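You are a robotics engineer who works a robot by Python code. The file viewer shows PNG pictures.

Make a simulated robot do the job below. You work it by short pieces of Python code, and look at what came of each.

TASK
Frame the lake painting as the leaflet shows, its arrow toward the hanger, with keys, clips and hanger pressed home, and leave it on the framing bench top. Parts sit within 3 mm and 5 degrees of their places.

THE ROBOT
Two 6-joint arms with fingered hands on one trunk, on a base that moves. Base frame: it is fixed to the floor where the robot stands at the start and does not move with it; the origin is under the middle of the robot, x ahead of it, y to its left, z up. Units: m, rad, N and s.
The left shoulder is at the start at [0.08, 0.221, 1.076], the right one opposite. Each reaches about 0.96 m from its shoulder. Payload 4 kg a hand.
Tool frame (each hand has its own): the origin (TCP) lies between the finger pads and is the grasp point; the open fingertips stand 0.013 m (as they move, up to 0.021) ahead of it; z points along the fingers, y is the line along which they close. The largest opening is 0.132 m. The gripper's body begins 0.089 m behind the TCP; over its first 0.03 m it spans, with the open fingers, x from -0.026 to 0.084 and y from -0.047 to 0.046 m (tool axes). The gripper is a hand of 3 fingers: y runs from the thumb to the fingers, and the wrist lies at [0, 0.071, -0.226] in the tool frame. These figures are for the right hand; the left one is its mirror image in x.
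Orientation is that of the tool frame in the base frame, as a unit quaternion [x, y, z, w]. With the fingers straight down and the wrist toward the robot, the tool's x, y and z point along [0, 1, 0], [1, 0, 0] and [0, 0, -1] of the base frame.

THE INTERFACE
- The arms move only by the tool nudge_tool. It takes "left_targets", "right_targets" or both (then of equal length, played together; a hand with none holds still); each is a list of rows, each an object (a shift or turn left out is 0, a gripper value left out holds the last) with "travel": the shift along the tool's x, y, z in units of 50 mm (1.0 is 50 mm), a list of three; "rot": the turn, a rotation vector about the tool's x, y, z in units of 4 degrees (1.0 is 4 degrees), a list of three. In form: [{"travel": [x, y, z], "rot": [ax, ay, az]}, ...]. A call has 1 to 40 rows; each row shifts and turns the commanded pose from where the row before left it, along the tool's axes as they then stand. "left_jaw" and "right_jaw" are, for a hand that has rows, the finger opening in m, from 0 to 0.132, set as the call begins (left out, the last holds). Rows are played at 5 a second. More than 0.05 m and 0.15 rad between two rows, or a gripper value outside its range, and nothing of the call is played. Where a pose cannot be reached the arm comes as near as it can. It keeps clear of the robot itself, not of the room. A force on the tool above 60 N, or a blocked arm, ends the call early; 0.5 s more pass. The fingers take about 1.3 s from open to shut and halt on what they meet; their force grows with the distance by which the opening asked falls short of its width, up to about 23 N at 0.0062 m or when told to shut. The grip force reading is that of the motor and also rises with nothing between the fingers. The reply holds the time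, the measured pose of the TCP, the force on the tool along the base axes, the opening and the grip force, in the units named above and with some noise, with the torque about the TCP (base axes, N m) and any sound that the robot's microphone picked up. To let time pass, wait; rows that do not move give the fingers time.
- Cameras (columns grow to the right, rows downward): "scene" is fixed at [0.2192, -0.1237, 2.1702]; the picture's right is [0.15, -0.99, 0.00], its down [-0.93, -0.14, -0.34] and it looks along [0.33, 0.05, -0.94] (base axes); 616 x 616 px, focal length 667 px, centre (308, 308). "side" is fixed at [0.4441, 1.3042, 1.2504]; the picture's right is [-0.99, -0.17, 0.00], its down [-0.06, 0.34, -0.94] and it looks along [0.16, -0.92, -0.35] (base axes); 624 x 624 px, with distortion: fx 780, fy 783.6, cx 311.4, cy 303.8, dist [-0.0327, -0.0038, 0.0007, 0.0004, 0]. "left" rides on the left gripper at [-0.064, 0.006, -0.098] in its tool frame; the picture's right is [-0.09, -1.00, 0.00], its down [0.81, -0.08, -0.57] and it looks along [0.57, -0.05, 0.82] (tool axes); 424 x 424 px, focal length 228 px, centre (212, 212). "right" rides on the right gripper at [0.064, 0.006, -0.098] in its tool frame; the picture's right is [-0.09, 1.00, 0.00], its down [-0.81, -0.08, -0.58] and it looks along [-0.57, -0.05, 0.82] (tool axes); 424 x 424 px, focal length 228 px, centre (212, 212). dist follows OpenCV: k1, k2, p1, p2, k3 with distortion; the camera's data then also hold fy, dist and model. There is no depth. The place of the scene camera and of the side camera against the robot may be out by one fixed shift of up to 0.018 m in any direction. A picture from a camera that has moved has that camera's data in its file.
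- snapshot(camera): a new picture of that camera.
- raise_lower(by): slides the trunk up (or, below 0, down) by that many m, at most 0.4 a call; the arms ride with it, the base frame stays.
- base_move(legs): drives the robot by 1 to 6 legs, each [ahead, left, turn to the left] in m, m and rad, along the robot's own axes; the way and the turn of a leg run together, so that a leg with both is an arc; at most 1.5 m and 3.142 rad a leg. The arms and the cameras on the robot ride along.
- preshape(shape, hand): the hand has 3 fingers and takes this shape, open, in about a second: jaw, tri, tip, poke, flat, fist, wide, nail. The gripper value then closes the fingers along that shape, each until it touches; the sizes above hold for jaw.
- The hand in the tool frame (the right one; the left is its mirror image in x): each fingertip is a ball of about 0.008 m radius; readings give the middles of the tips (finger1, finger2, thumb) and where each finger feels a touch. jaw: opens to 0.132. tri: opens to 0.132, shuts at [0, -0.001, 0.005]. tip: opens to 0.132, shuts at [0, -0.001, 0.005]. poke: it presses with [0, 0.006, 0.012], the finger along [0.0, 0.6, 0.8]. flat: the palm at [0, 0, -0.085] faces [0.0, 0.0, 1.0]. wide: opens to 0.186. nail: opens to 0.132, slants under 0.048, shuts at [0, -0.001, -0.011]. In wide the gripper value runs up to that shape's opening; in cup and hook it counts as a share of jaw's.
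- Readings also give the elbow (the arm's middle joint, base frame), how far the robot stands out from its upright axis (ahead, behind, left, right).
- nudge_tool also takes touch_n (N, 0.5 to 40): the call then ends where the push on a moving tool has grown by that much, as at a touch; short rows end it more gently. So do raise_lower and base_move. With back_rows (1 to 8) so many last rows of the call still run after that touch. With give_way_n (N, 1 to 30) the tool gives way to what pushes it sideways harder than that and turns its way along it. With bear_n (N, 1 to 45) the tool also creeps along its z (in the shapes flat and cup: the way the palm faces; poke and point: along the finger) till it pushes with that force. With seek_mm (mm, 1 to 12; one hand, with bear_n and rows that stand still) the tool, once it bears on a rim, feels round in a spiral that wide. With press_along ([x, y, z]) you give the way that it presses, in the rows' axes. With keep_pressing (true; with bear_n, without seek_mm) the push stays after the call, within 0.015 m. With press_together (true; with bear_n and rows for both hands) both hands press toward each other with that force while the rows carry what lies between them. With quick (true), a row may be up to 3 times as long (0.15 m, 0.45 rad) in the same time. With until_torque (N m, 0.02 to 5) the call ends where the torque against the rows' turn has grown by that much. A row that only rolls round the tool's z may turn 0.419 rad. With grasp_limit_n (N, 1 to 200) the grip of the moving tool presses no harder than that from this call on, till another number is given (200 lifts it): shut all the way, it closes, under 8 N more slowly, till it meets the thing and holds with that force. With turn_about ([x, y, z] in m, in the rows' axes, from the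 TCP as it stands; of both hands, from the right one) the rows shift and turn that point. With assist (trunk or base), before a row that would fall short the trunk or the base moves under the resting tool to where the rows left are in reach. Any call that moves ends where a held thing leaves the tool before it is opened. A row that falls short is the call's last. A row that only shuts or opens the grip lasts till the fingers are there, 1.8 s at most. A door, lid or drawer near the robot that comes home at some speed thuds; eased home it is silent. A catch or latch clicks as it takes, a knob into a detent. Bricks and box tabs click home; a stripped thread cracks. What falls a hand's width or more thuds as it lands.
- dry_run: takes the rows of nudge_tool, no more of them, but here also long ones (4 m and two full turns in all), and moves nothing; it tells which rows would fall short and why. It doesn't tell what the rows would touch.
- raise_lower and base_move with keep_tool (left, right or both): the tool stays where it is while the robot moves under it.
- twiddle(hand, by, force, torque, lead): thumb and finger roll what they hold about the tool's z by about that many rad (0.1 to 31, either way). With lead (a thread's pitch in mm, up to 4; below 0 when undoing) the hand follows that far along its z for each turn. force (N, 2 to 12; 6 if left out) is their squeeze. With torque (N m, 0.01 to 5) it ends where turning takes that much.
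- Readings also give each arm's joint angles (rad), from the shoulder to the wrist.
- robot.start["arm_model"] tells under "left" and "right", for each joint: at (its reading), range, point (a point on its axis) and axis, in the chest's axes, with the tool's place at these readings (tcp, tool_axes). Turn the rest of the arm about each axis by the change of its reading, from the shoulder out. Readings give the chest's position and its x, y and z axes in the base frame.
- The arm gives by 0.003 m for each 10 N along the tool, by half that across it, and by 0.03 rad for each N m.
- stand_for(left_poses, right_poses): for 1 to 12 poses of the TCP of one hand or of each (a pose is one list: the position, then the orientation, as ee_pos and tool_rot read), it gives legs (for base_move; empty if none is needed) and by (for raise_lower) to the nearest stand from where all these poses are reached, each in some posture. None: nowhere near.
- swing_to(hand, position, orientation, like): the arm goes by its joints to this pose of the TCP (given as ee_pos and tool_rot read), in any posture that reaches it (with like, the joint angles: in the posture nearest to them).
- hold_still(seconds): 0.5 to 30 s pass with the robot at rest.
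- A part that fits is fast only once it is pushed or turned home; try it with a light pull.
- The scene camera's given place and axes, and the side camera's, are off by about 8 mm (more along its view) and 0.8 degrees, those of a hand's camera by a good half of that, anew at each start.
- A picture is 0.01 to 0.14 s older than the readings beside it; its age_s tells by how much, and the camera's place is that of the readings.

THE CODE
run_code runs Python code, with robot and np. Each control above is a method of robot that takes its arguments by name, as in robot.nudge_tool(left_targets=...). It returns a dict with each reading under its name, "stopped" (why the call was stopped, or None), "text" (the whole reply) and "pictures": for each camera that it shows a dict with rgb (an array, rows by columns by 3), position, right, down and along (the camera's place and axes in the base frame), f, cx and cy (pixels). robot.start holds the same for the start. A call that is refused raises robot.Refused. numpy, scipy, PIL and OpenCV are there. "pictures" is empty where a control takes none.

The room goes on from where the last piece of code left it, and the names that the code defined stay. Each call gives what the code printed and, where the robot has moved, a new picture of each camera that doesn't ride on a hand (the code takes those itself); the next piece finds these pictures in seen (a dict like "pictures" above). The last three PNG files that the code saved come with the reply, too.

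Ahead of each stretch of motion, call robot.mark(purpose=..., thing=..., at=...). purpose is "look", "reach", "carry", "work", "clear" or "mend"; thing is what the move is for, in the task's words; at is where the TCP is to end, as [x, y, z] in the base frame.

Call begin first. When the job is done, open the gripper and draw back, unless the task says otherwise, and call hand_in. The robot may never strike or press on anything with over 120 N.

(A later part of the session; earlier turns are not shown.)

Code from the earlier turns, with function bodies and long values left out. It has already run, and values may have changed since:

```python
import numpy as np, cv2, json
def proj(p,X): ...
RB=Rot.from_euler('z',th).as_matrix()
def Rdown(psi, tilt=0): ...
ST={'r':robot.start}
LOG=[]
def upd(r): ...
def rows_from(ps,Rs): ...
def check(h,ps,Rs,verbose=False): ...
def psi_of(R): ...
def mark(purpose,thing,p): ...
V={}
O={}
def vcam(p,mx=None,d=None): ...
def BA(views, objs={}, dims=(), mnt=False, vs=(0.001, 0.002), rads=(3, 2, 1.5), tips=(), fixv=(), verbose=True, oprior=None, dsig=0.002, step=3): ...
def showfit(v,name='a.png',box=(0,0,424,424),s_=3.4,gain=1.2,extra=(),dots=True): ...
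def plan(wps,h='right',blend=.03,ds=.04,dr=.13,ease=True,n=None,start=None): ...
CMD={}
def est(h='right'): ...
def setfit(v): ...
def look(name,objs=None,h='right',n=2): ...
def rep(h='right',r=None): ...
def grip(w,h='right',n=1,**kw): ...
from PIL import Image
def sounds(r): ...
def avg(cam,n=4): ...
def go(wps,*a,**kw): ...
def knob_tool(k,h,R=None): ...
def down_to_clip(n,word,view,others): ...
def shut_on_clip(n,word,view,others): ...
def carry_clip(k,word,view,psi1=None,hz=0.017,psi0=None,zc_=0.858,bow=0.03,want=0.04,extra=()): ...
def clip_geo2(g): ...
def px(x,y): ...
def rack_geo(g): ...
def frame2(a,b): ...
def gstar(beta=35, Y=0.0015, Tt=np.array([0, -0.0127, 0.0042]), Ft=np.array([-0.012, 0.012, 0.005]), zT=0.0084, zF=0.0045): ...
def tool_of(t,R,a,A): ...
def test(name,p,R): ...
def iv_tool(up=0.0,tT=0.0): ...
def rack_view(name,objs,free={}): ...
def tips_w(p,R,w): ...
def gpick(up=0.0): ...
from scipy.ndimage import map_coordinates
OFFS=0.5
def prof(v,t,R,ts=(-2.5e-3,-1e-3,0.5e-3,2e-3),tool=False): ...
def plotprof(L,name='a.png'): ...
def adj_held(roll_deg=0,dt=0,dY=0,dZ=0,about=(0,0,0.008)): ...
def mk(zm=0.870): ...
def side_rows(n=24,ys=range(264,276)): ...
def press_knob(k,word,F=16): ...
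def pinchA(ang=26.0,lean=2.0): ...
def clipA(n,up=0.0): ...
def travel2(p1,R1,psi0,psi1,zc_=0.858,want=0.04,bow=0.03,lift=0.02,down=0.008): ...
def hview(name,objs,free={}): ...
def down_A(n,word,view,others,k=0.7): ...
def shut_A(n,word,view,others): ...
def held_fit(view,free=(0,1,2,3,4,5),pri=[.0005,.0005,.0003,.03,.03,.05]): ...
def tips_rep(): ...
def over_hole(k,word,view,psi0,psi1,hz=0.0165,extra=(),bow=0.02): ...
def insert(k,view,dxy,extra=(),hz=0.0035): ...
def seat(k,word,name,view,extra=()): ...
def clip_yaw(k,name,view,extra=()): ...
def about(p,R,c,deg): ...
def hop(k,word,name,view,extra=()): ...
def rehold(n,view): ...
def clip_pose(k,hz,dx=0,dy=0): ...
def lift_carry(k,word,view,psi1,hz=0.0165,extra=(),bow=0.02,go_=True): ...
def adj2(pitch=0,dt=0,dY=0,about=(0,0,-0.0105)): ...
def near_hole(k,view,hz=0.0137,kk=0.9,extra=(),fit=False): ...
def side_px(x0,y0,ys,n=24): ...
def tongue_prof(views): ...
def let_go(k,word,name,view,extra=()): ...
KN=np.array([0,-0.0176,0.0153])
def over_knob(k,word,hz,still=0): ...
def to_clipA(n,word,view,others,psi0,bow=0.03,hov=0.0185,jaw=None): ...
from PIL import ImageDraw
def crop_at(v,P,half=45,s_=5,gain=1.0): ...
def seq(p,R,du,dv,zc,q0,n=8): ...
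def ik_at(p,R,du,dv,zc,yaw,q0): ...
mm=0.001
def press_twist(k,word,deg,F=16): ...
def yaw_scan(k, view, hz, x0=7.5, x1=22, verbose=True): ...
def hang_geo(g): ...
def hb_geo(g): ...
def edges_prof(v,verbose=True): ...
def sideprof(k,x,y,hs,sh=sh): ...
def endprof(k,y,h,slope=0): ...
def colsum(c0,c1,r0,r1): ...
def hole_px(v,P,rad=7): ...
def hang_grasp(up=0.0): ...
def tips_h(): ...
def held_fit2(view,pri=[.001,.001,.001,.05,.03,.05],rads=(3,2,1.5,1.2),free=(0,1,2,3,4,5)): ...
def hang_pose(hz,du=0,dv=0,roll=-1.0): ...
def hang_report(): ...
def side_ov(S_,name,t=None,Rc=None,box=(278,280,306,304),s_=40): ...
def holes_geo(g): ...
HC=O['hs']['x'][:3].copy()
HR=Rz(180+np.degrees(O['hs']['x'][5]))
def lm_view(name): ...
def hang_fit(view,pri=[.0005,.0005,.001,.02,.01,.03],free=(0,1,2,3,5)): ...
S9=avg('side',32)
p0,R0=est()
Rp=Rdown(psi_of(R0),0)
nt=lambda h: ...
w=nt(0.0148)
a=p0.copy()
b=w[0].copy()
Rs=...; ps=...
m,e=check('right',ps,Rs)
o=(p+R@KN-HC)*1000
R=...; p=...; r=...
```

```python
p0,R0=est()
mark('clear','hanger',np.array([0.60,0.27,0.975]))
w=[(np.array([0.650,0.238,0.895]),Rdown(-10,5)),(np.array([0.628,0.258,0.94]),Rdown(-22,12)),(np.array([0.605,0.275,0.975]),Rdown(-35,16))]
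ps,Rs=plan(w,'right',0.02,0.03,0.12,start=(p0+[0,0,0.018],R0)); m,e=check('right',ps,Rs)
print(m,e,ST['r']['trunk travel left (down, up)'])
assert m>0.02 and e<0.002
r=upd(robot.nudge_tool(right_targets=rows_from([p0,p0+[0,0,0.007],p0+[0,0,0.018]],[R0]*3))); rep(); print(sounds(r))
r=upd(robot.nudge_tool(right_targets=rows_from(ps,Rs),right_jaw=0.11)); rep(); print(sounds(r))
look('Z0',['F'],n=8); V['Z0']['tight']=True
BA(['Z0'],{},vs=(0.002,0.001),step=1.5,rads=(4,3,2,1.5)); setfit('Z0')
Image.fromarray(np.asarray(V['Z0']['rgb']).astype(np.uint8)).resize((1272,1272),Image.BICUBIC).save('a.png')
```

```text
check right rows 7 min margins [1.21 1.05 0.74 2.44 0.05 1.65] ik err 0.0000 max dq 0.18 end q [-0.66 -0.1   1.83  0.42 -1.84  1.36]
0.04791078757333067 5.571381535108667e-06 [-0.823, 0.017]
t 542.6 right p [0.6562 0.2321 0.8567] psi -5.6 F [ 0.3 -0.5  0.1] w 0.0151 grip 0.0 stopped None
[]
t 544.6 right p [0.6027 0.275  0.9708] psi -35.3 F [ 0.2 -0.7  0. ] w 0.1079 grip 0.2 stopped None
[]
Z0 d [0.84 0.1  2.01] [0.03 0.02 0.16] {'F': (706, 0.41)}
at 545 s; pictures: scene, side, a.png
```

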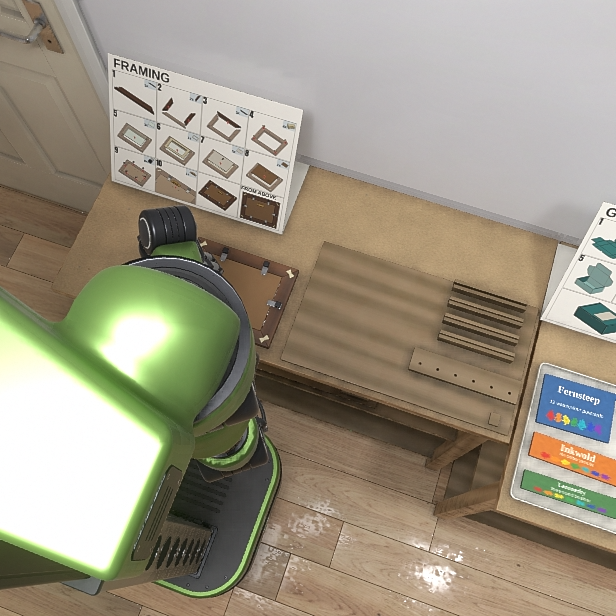

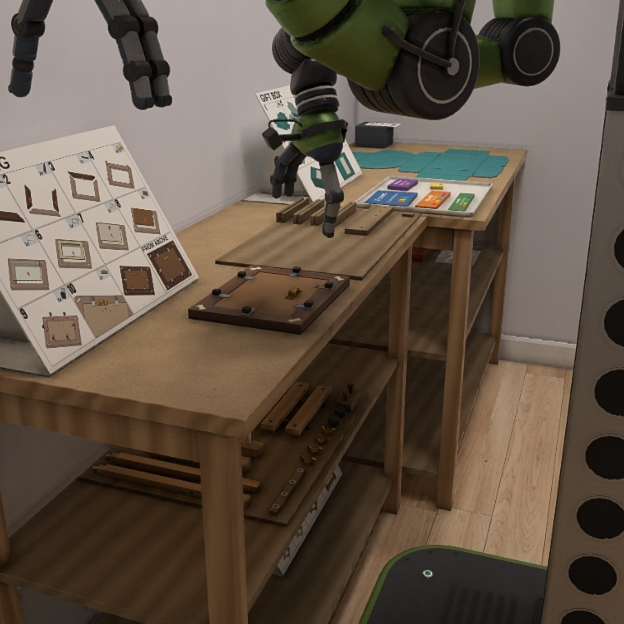

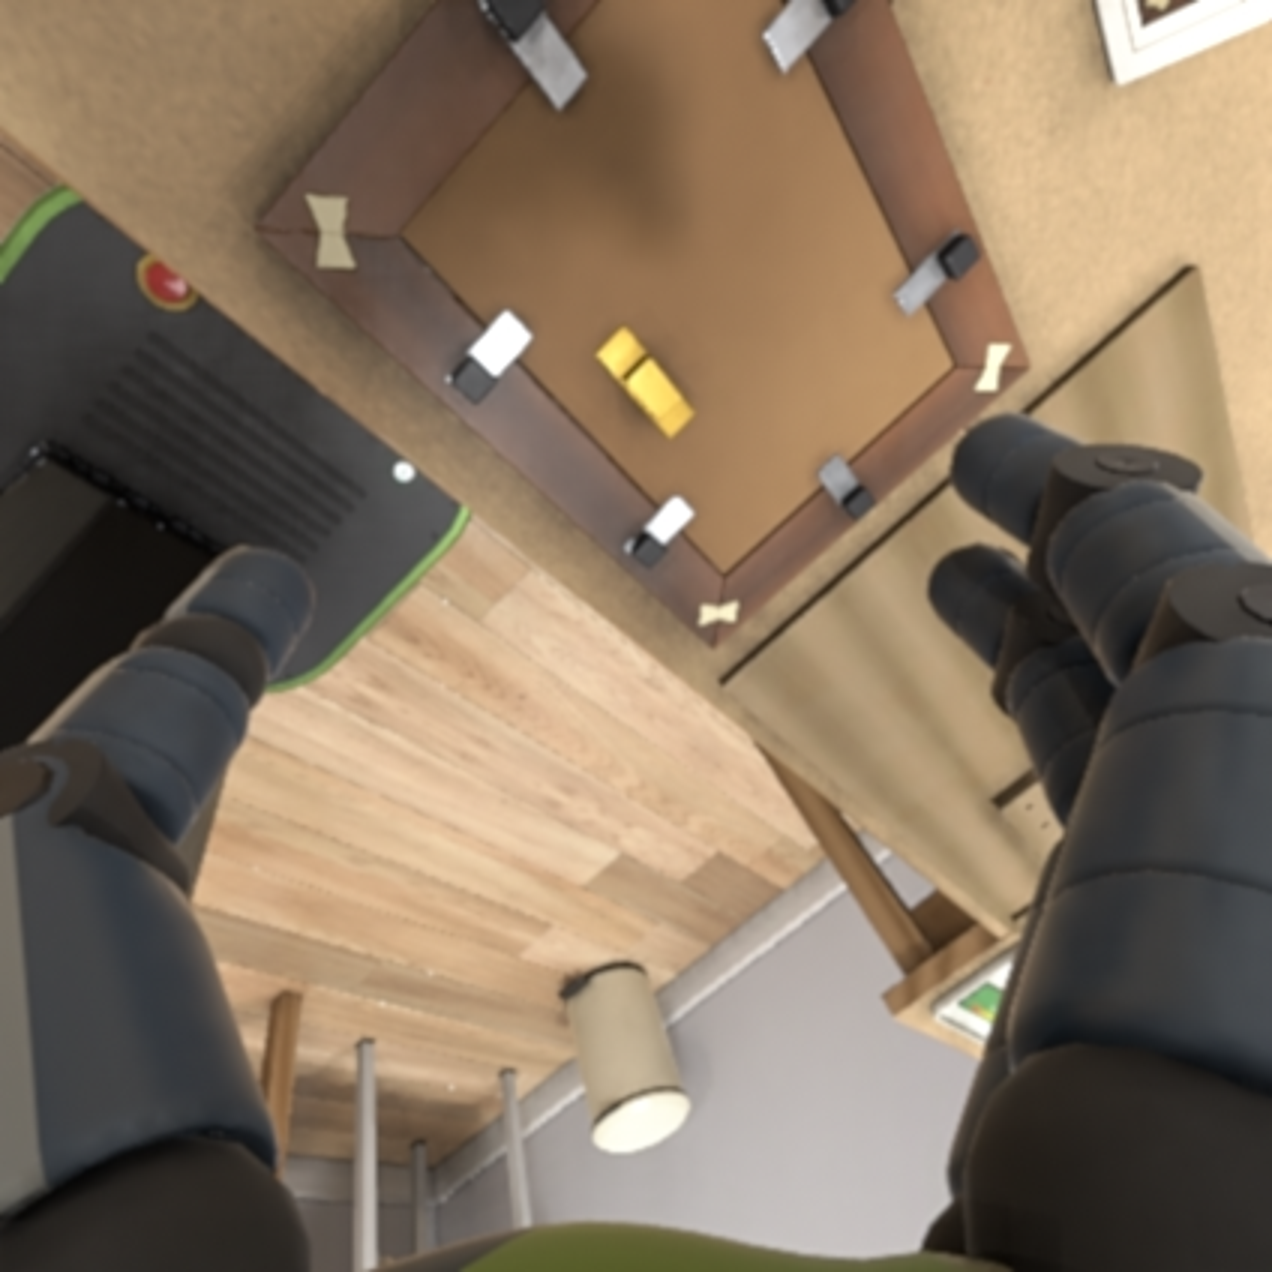

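```python
for k in ('NR','NL','R','FR','L','FL'): yaw_scan(k,'Z0',1.6)
O['h1']['x'][2]=HC[2]+0.002; hang_fit('Z0',free=(0,1,5))
def ortho(v,z,res=0.00035):
    us=np.arange(0.785,0.565,-res); vs=np.arange(0.37,0.095,-res); U,W=np.meshgrid(us,vs,indexing='ij')
    cm=vcam(V[v]); uv=proj(cm,np.c_[U.ravel(),W.ravel(),np.full(U.size,z)]); im=np.asarray(V[v]['rgb']).astype(float)
    return Image.fromarray(np.clip(np.stack([map_coordinates(im[...,c],[uv[:,1]-OFFS,uv[:,0]-OFFS],order=3,cval=0).reshape(U.shape) for c in range(3)],-1),0,255).astype(np.uint8))
ortho('Z0',0.8165,0.00025).save('a.png')
cand=[v for v in ['s6','s7','s8','t4','t5','t6','t7','t8','p4','p5','b4','b5','b6','b7','b8'] if v in V]
M=Image.new('RGB',(5*330,3*270))
for i,v in enumerate(cand):
    o=ortho(v,0.811,0.00085); ImageDraw.Draw(o).text((3,3),v,fill=(255,0,0)); M.paste(o,((i%5)*330,(i//5)*270))
M.save('b.png')
S10=avg('side',16); Image.fromarray(np.clip(np.asarray(S10['rgb']).astype(float)*1.5,0,255).astype(np.uint8)).crop((180,250,360,345)).resize((1440,760),Image.BICUBIC).save('c.png')
```

```text
NR Z0 edge slope deg, mean x, mean y, n {-1: (np.float64(1.5), 14.6, -5.77, 20), 1: (np.float64(4.5), 14.6, 7.37, 20)}
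NL Z0 edge slope deg, mean x, mean y, n {-1: (np.float64(0.1), 14.6, -5.71, 20), 1: (np.float64(1.2), 14.6, 6.8, 20)}
R Z0 edge slope deg, mean x, mean y, n {-1: (np.float64(1.9), 14.6, -5.79, 20), 1: (np.float64(-0.5), 14.6, 6.36, 20)}
FR Z0 edge slope deg, mean x, mean y, n {-1: (np.float64(6.9), 14.6, -5.65, 20), 1: (np.float64(1.8), 14.6, 6.52, 20)}
L Z0 edge slope deg, mean x, mean y, n {-1: (np.float64(1.5), 14.6, -5.59, 20), 1: (np.float64(1.1), 14.6, 6.88, 20)}
FL Z0 edge slope deg, mean x, mean y, n {-1: (np.float64(5.8), 20.6, -5.77, 4), 1: (np.float64(-0.1), 14.6, 6.2, 20)}
hanger rel holes [-0.66  1.28  2.  ] [-0.22  0.   -0.23]
at 545 s; pictures: a.png, b.png, c.png
```

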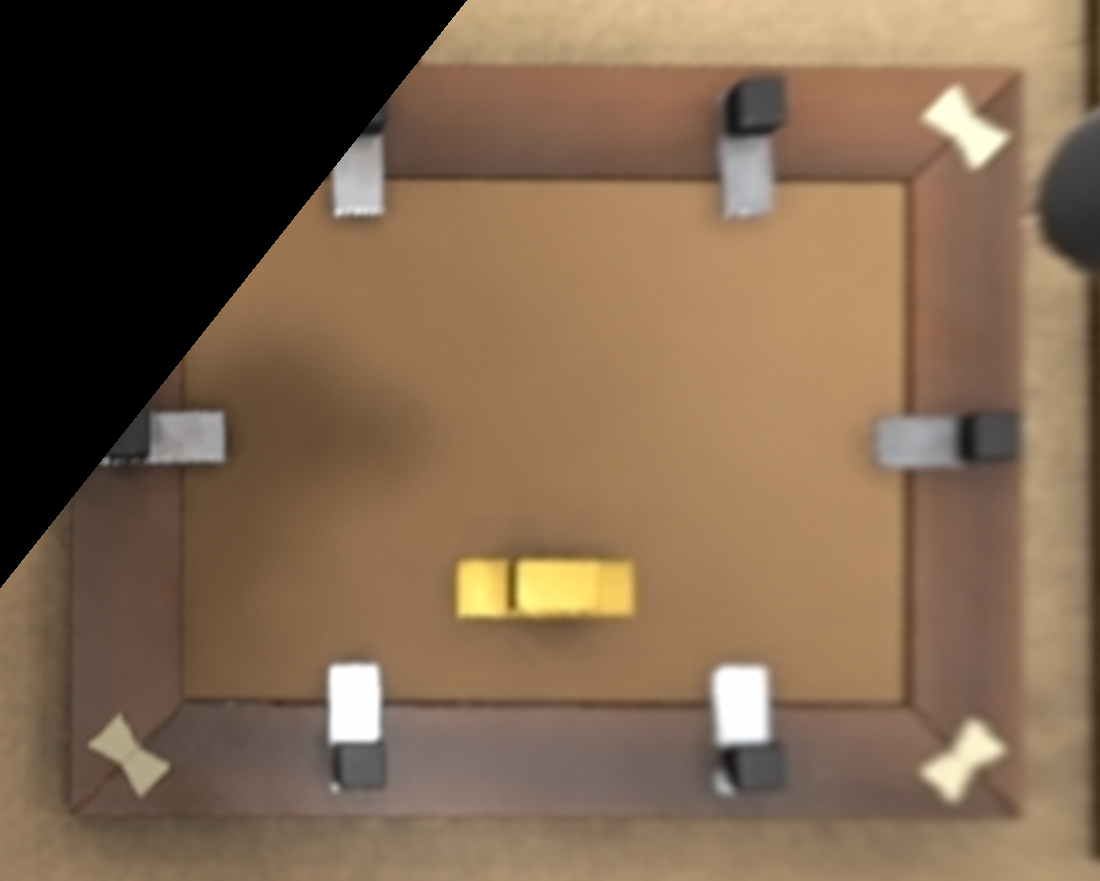

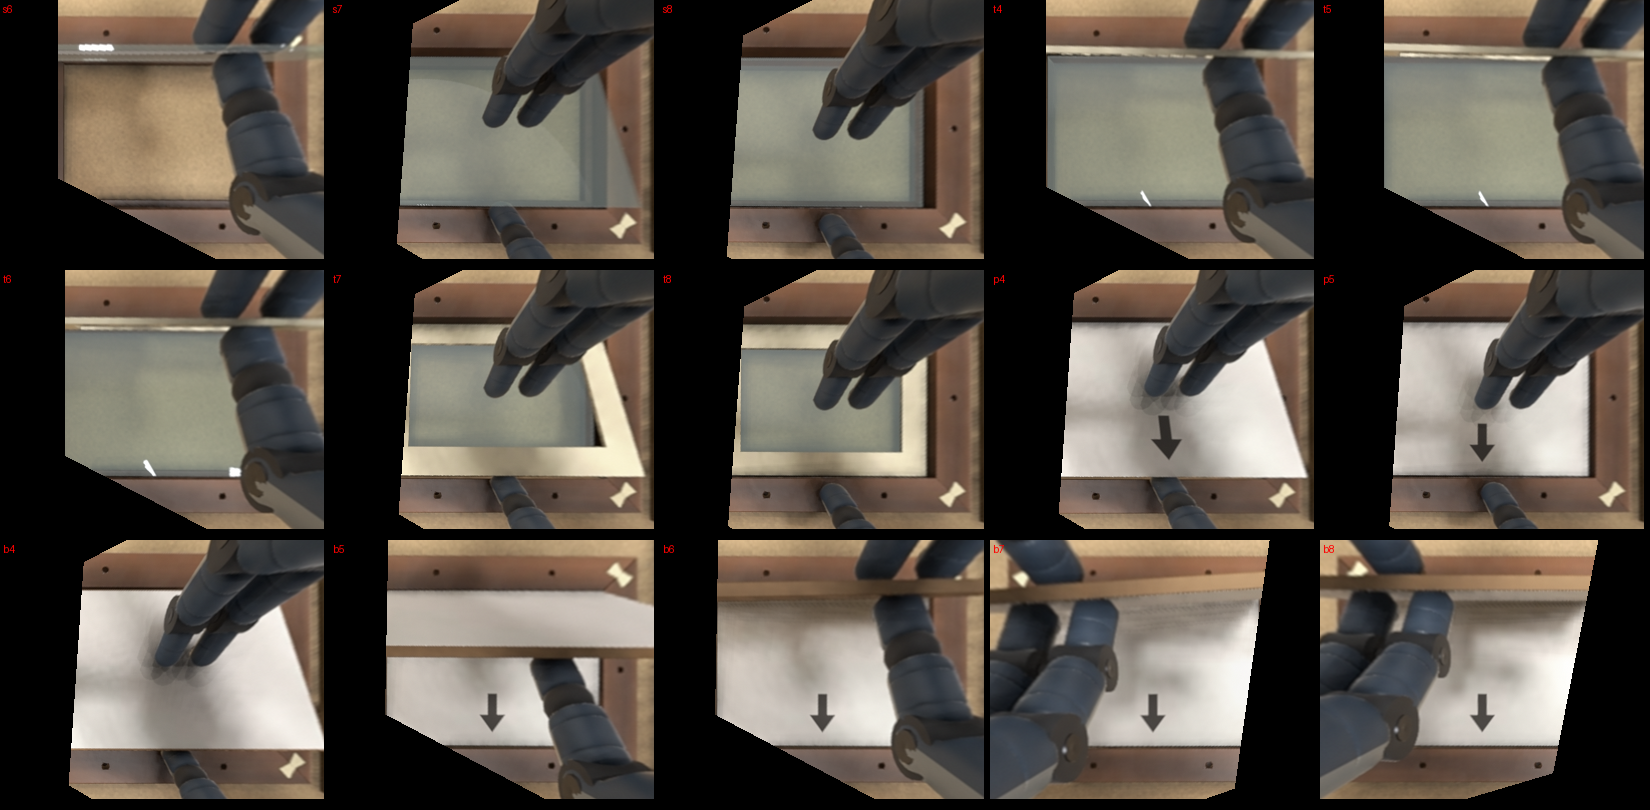

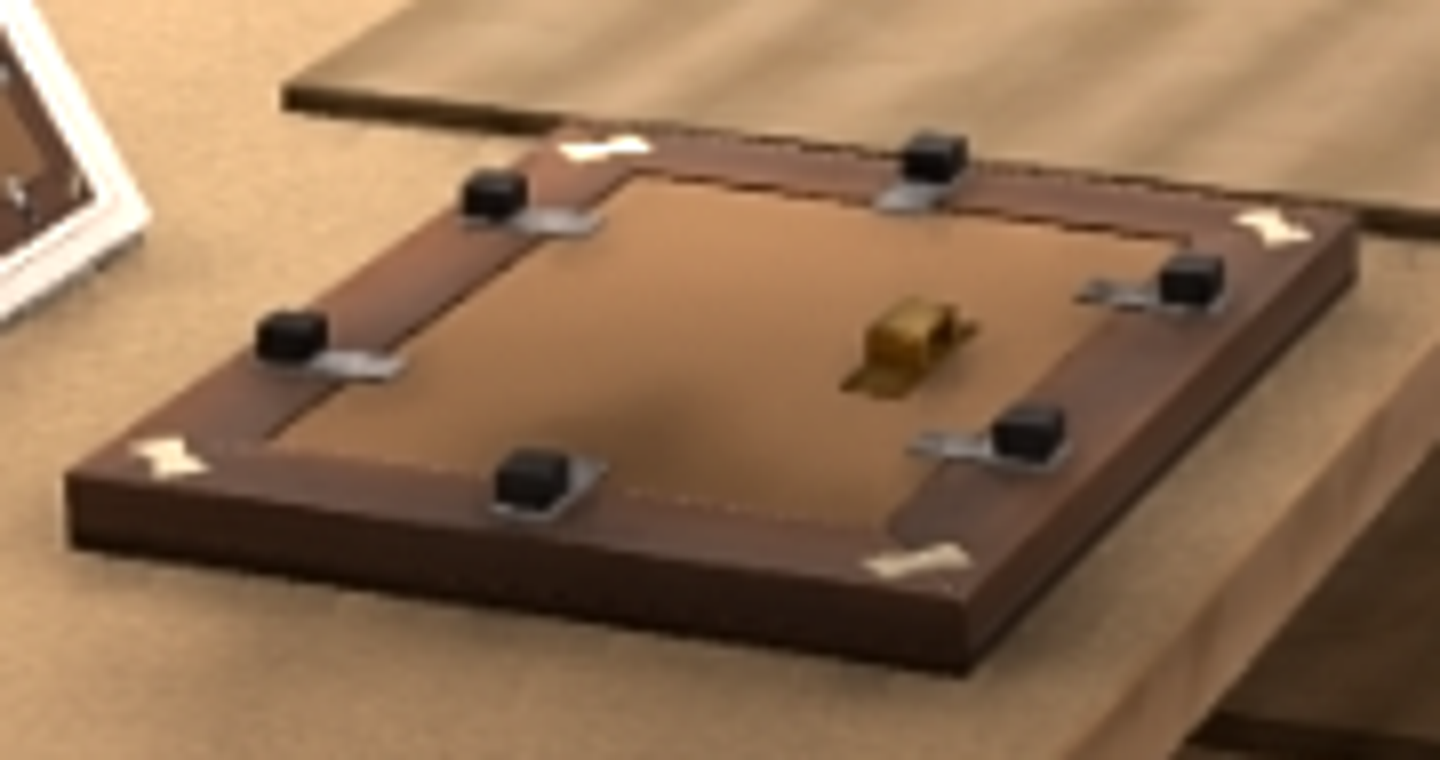

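Request:
hand_in()

```text
Handed in.
```

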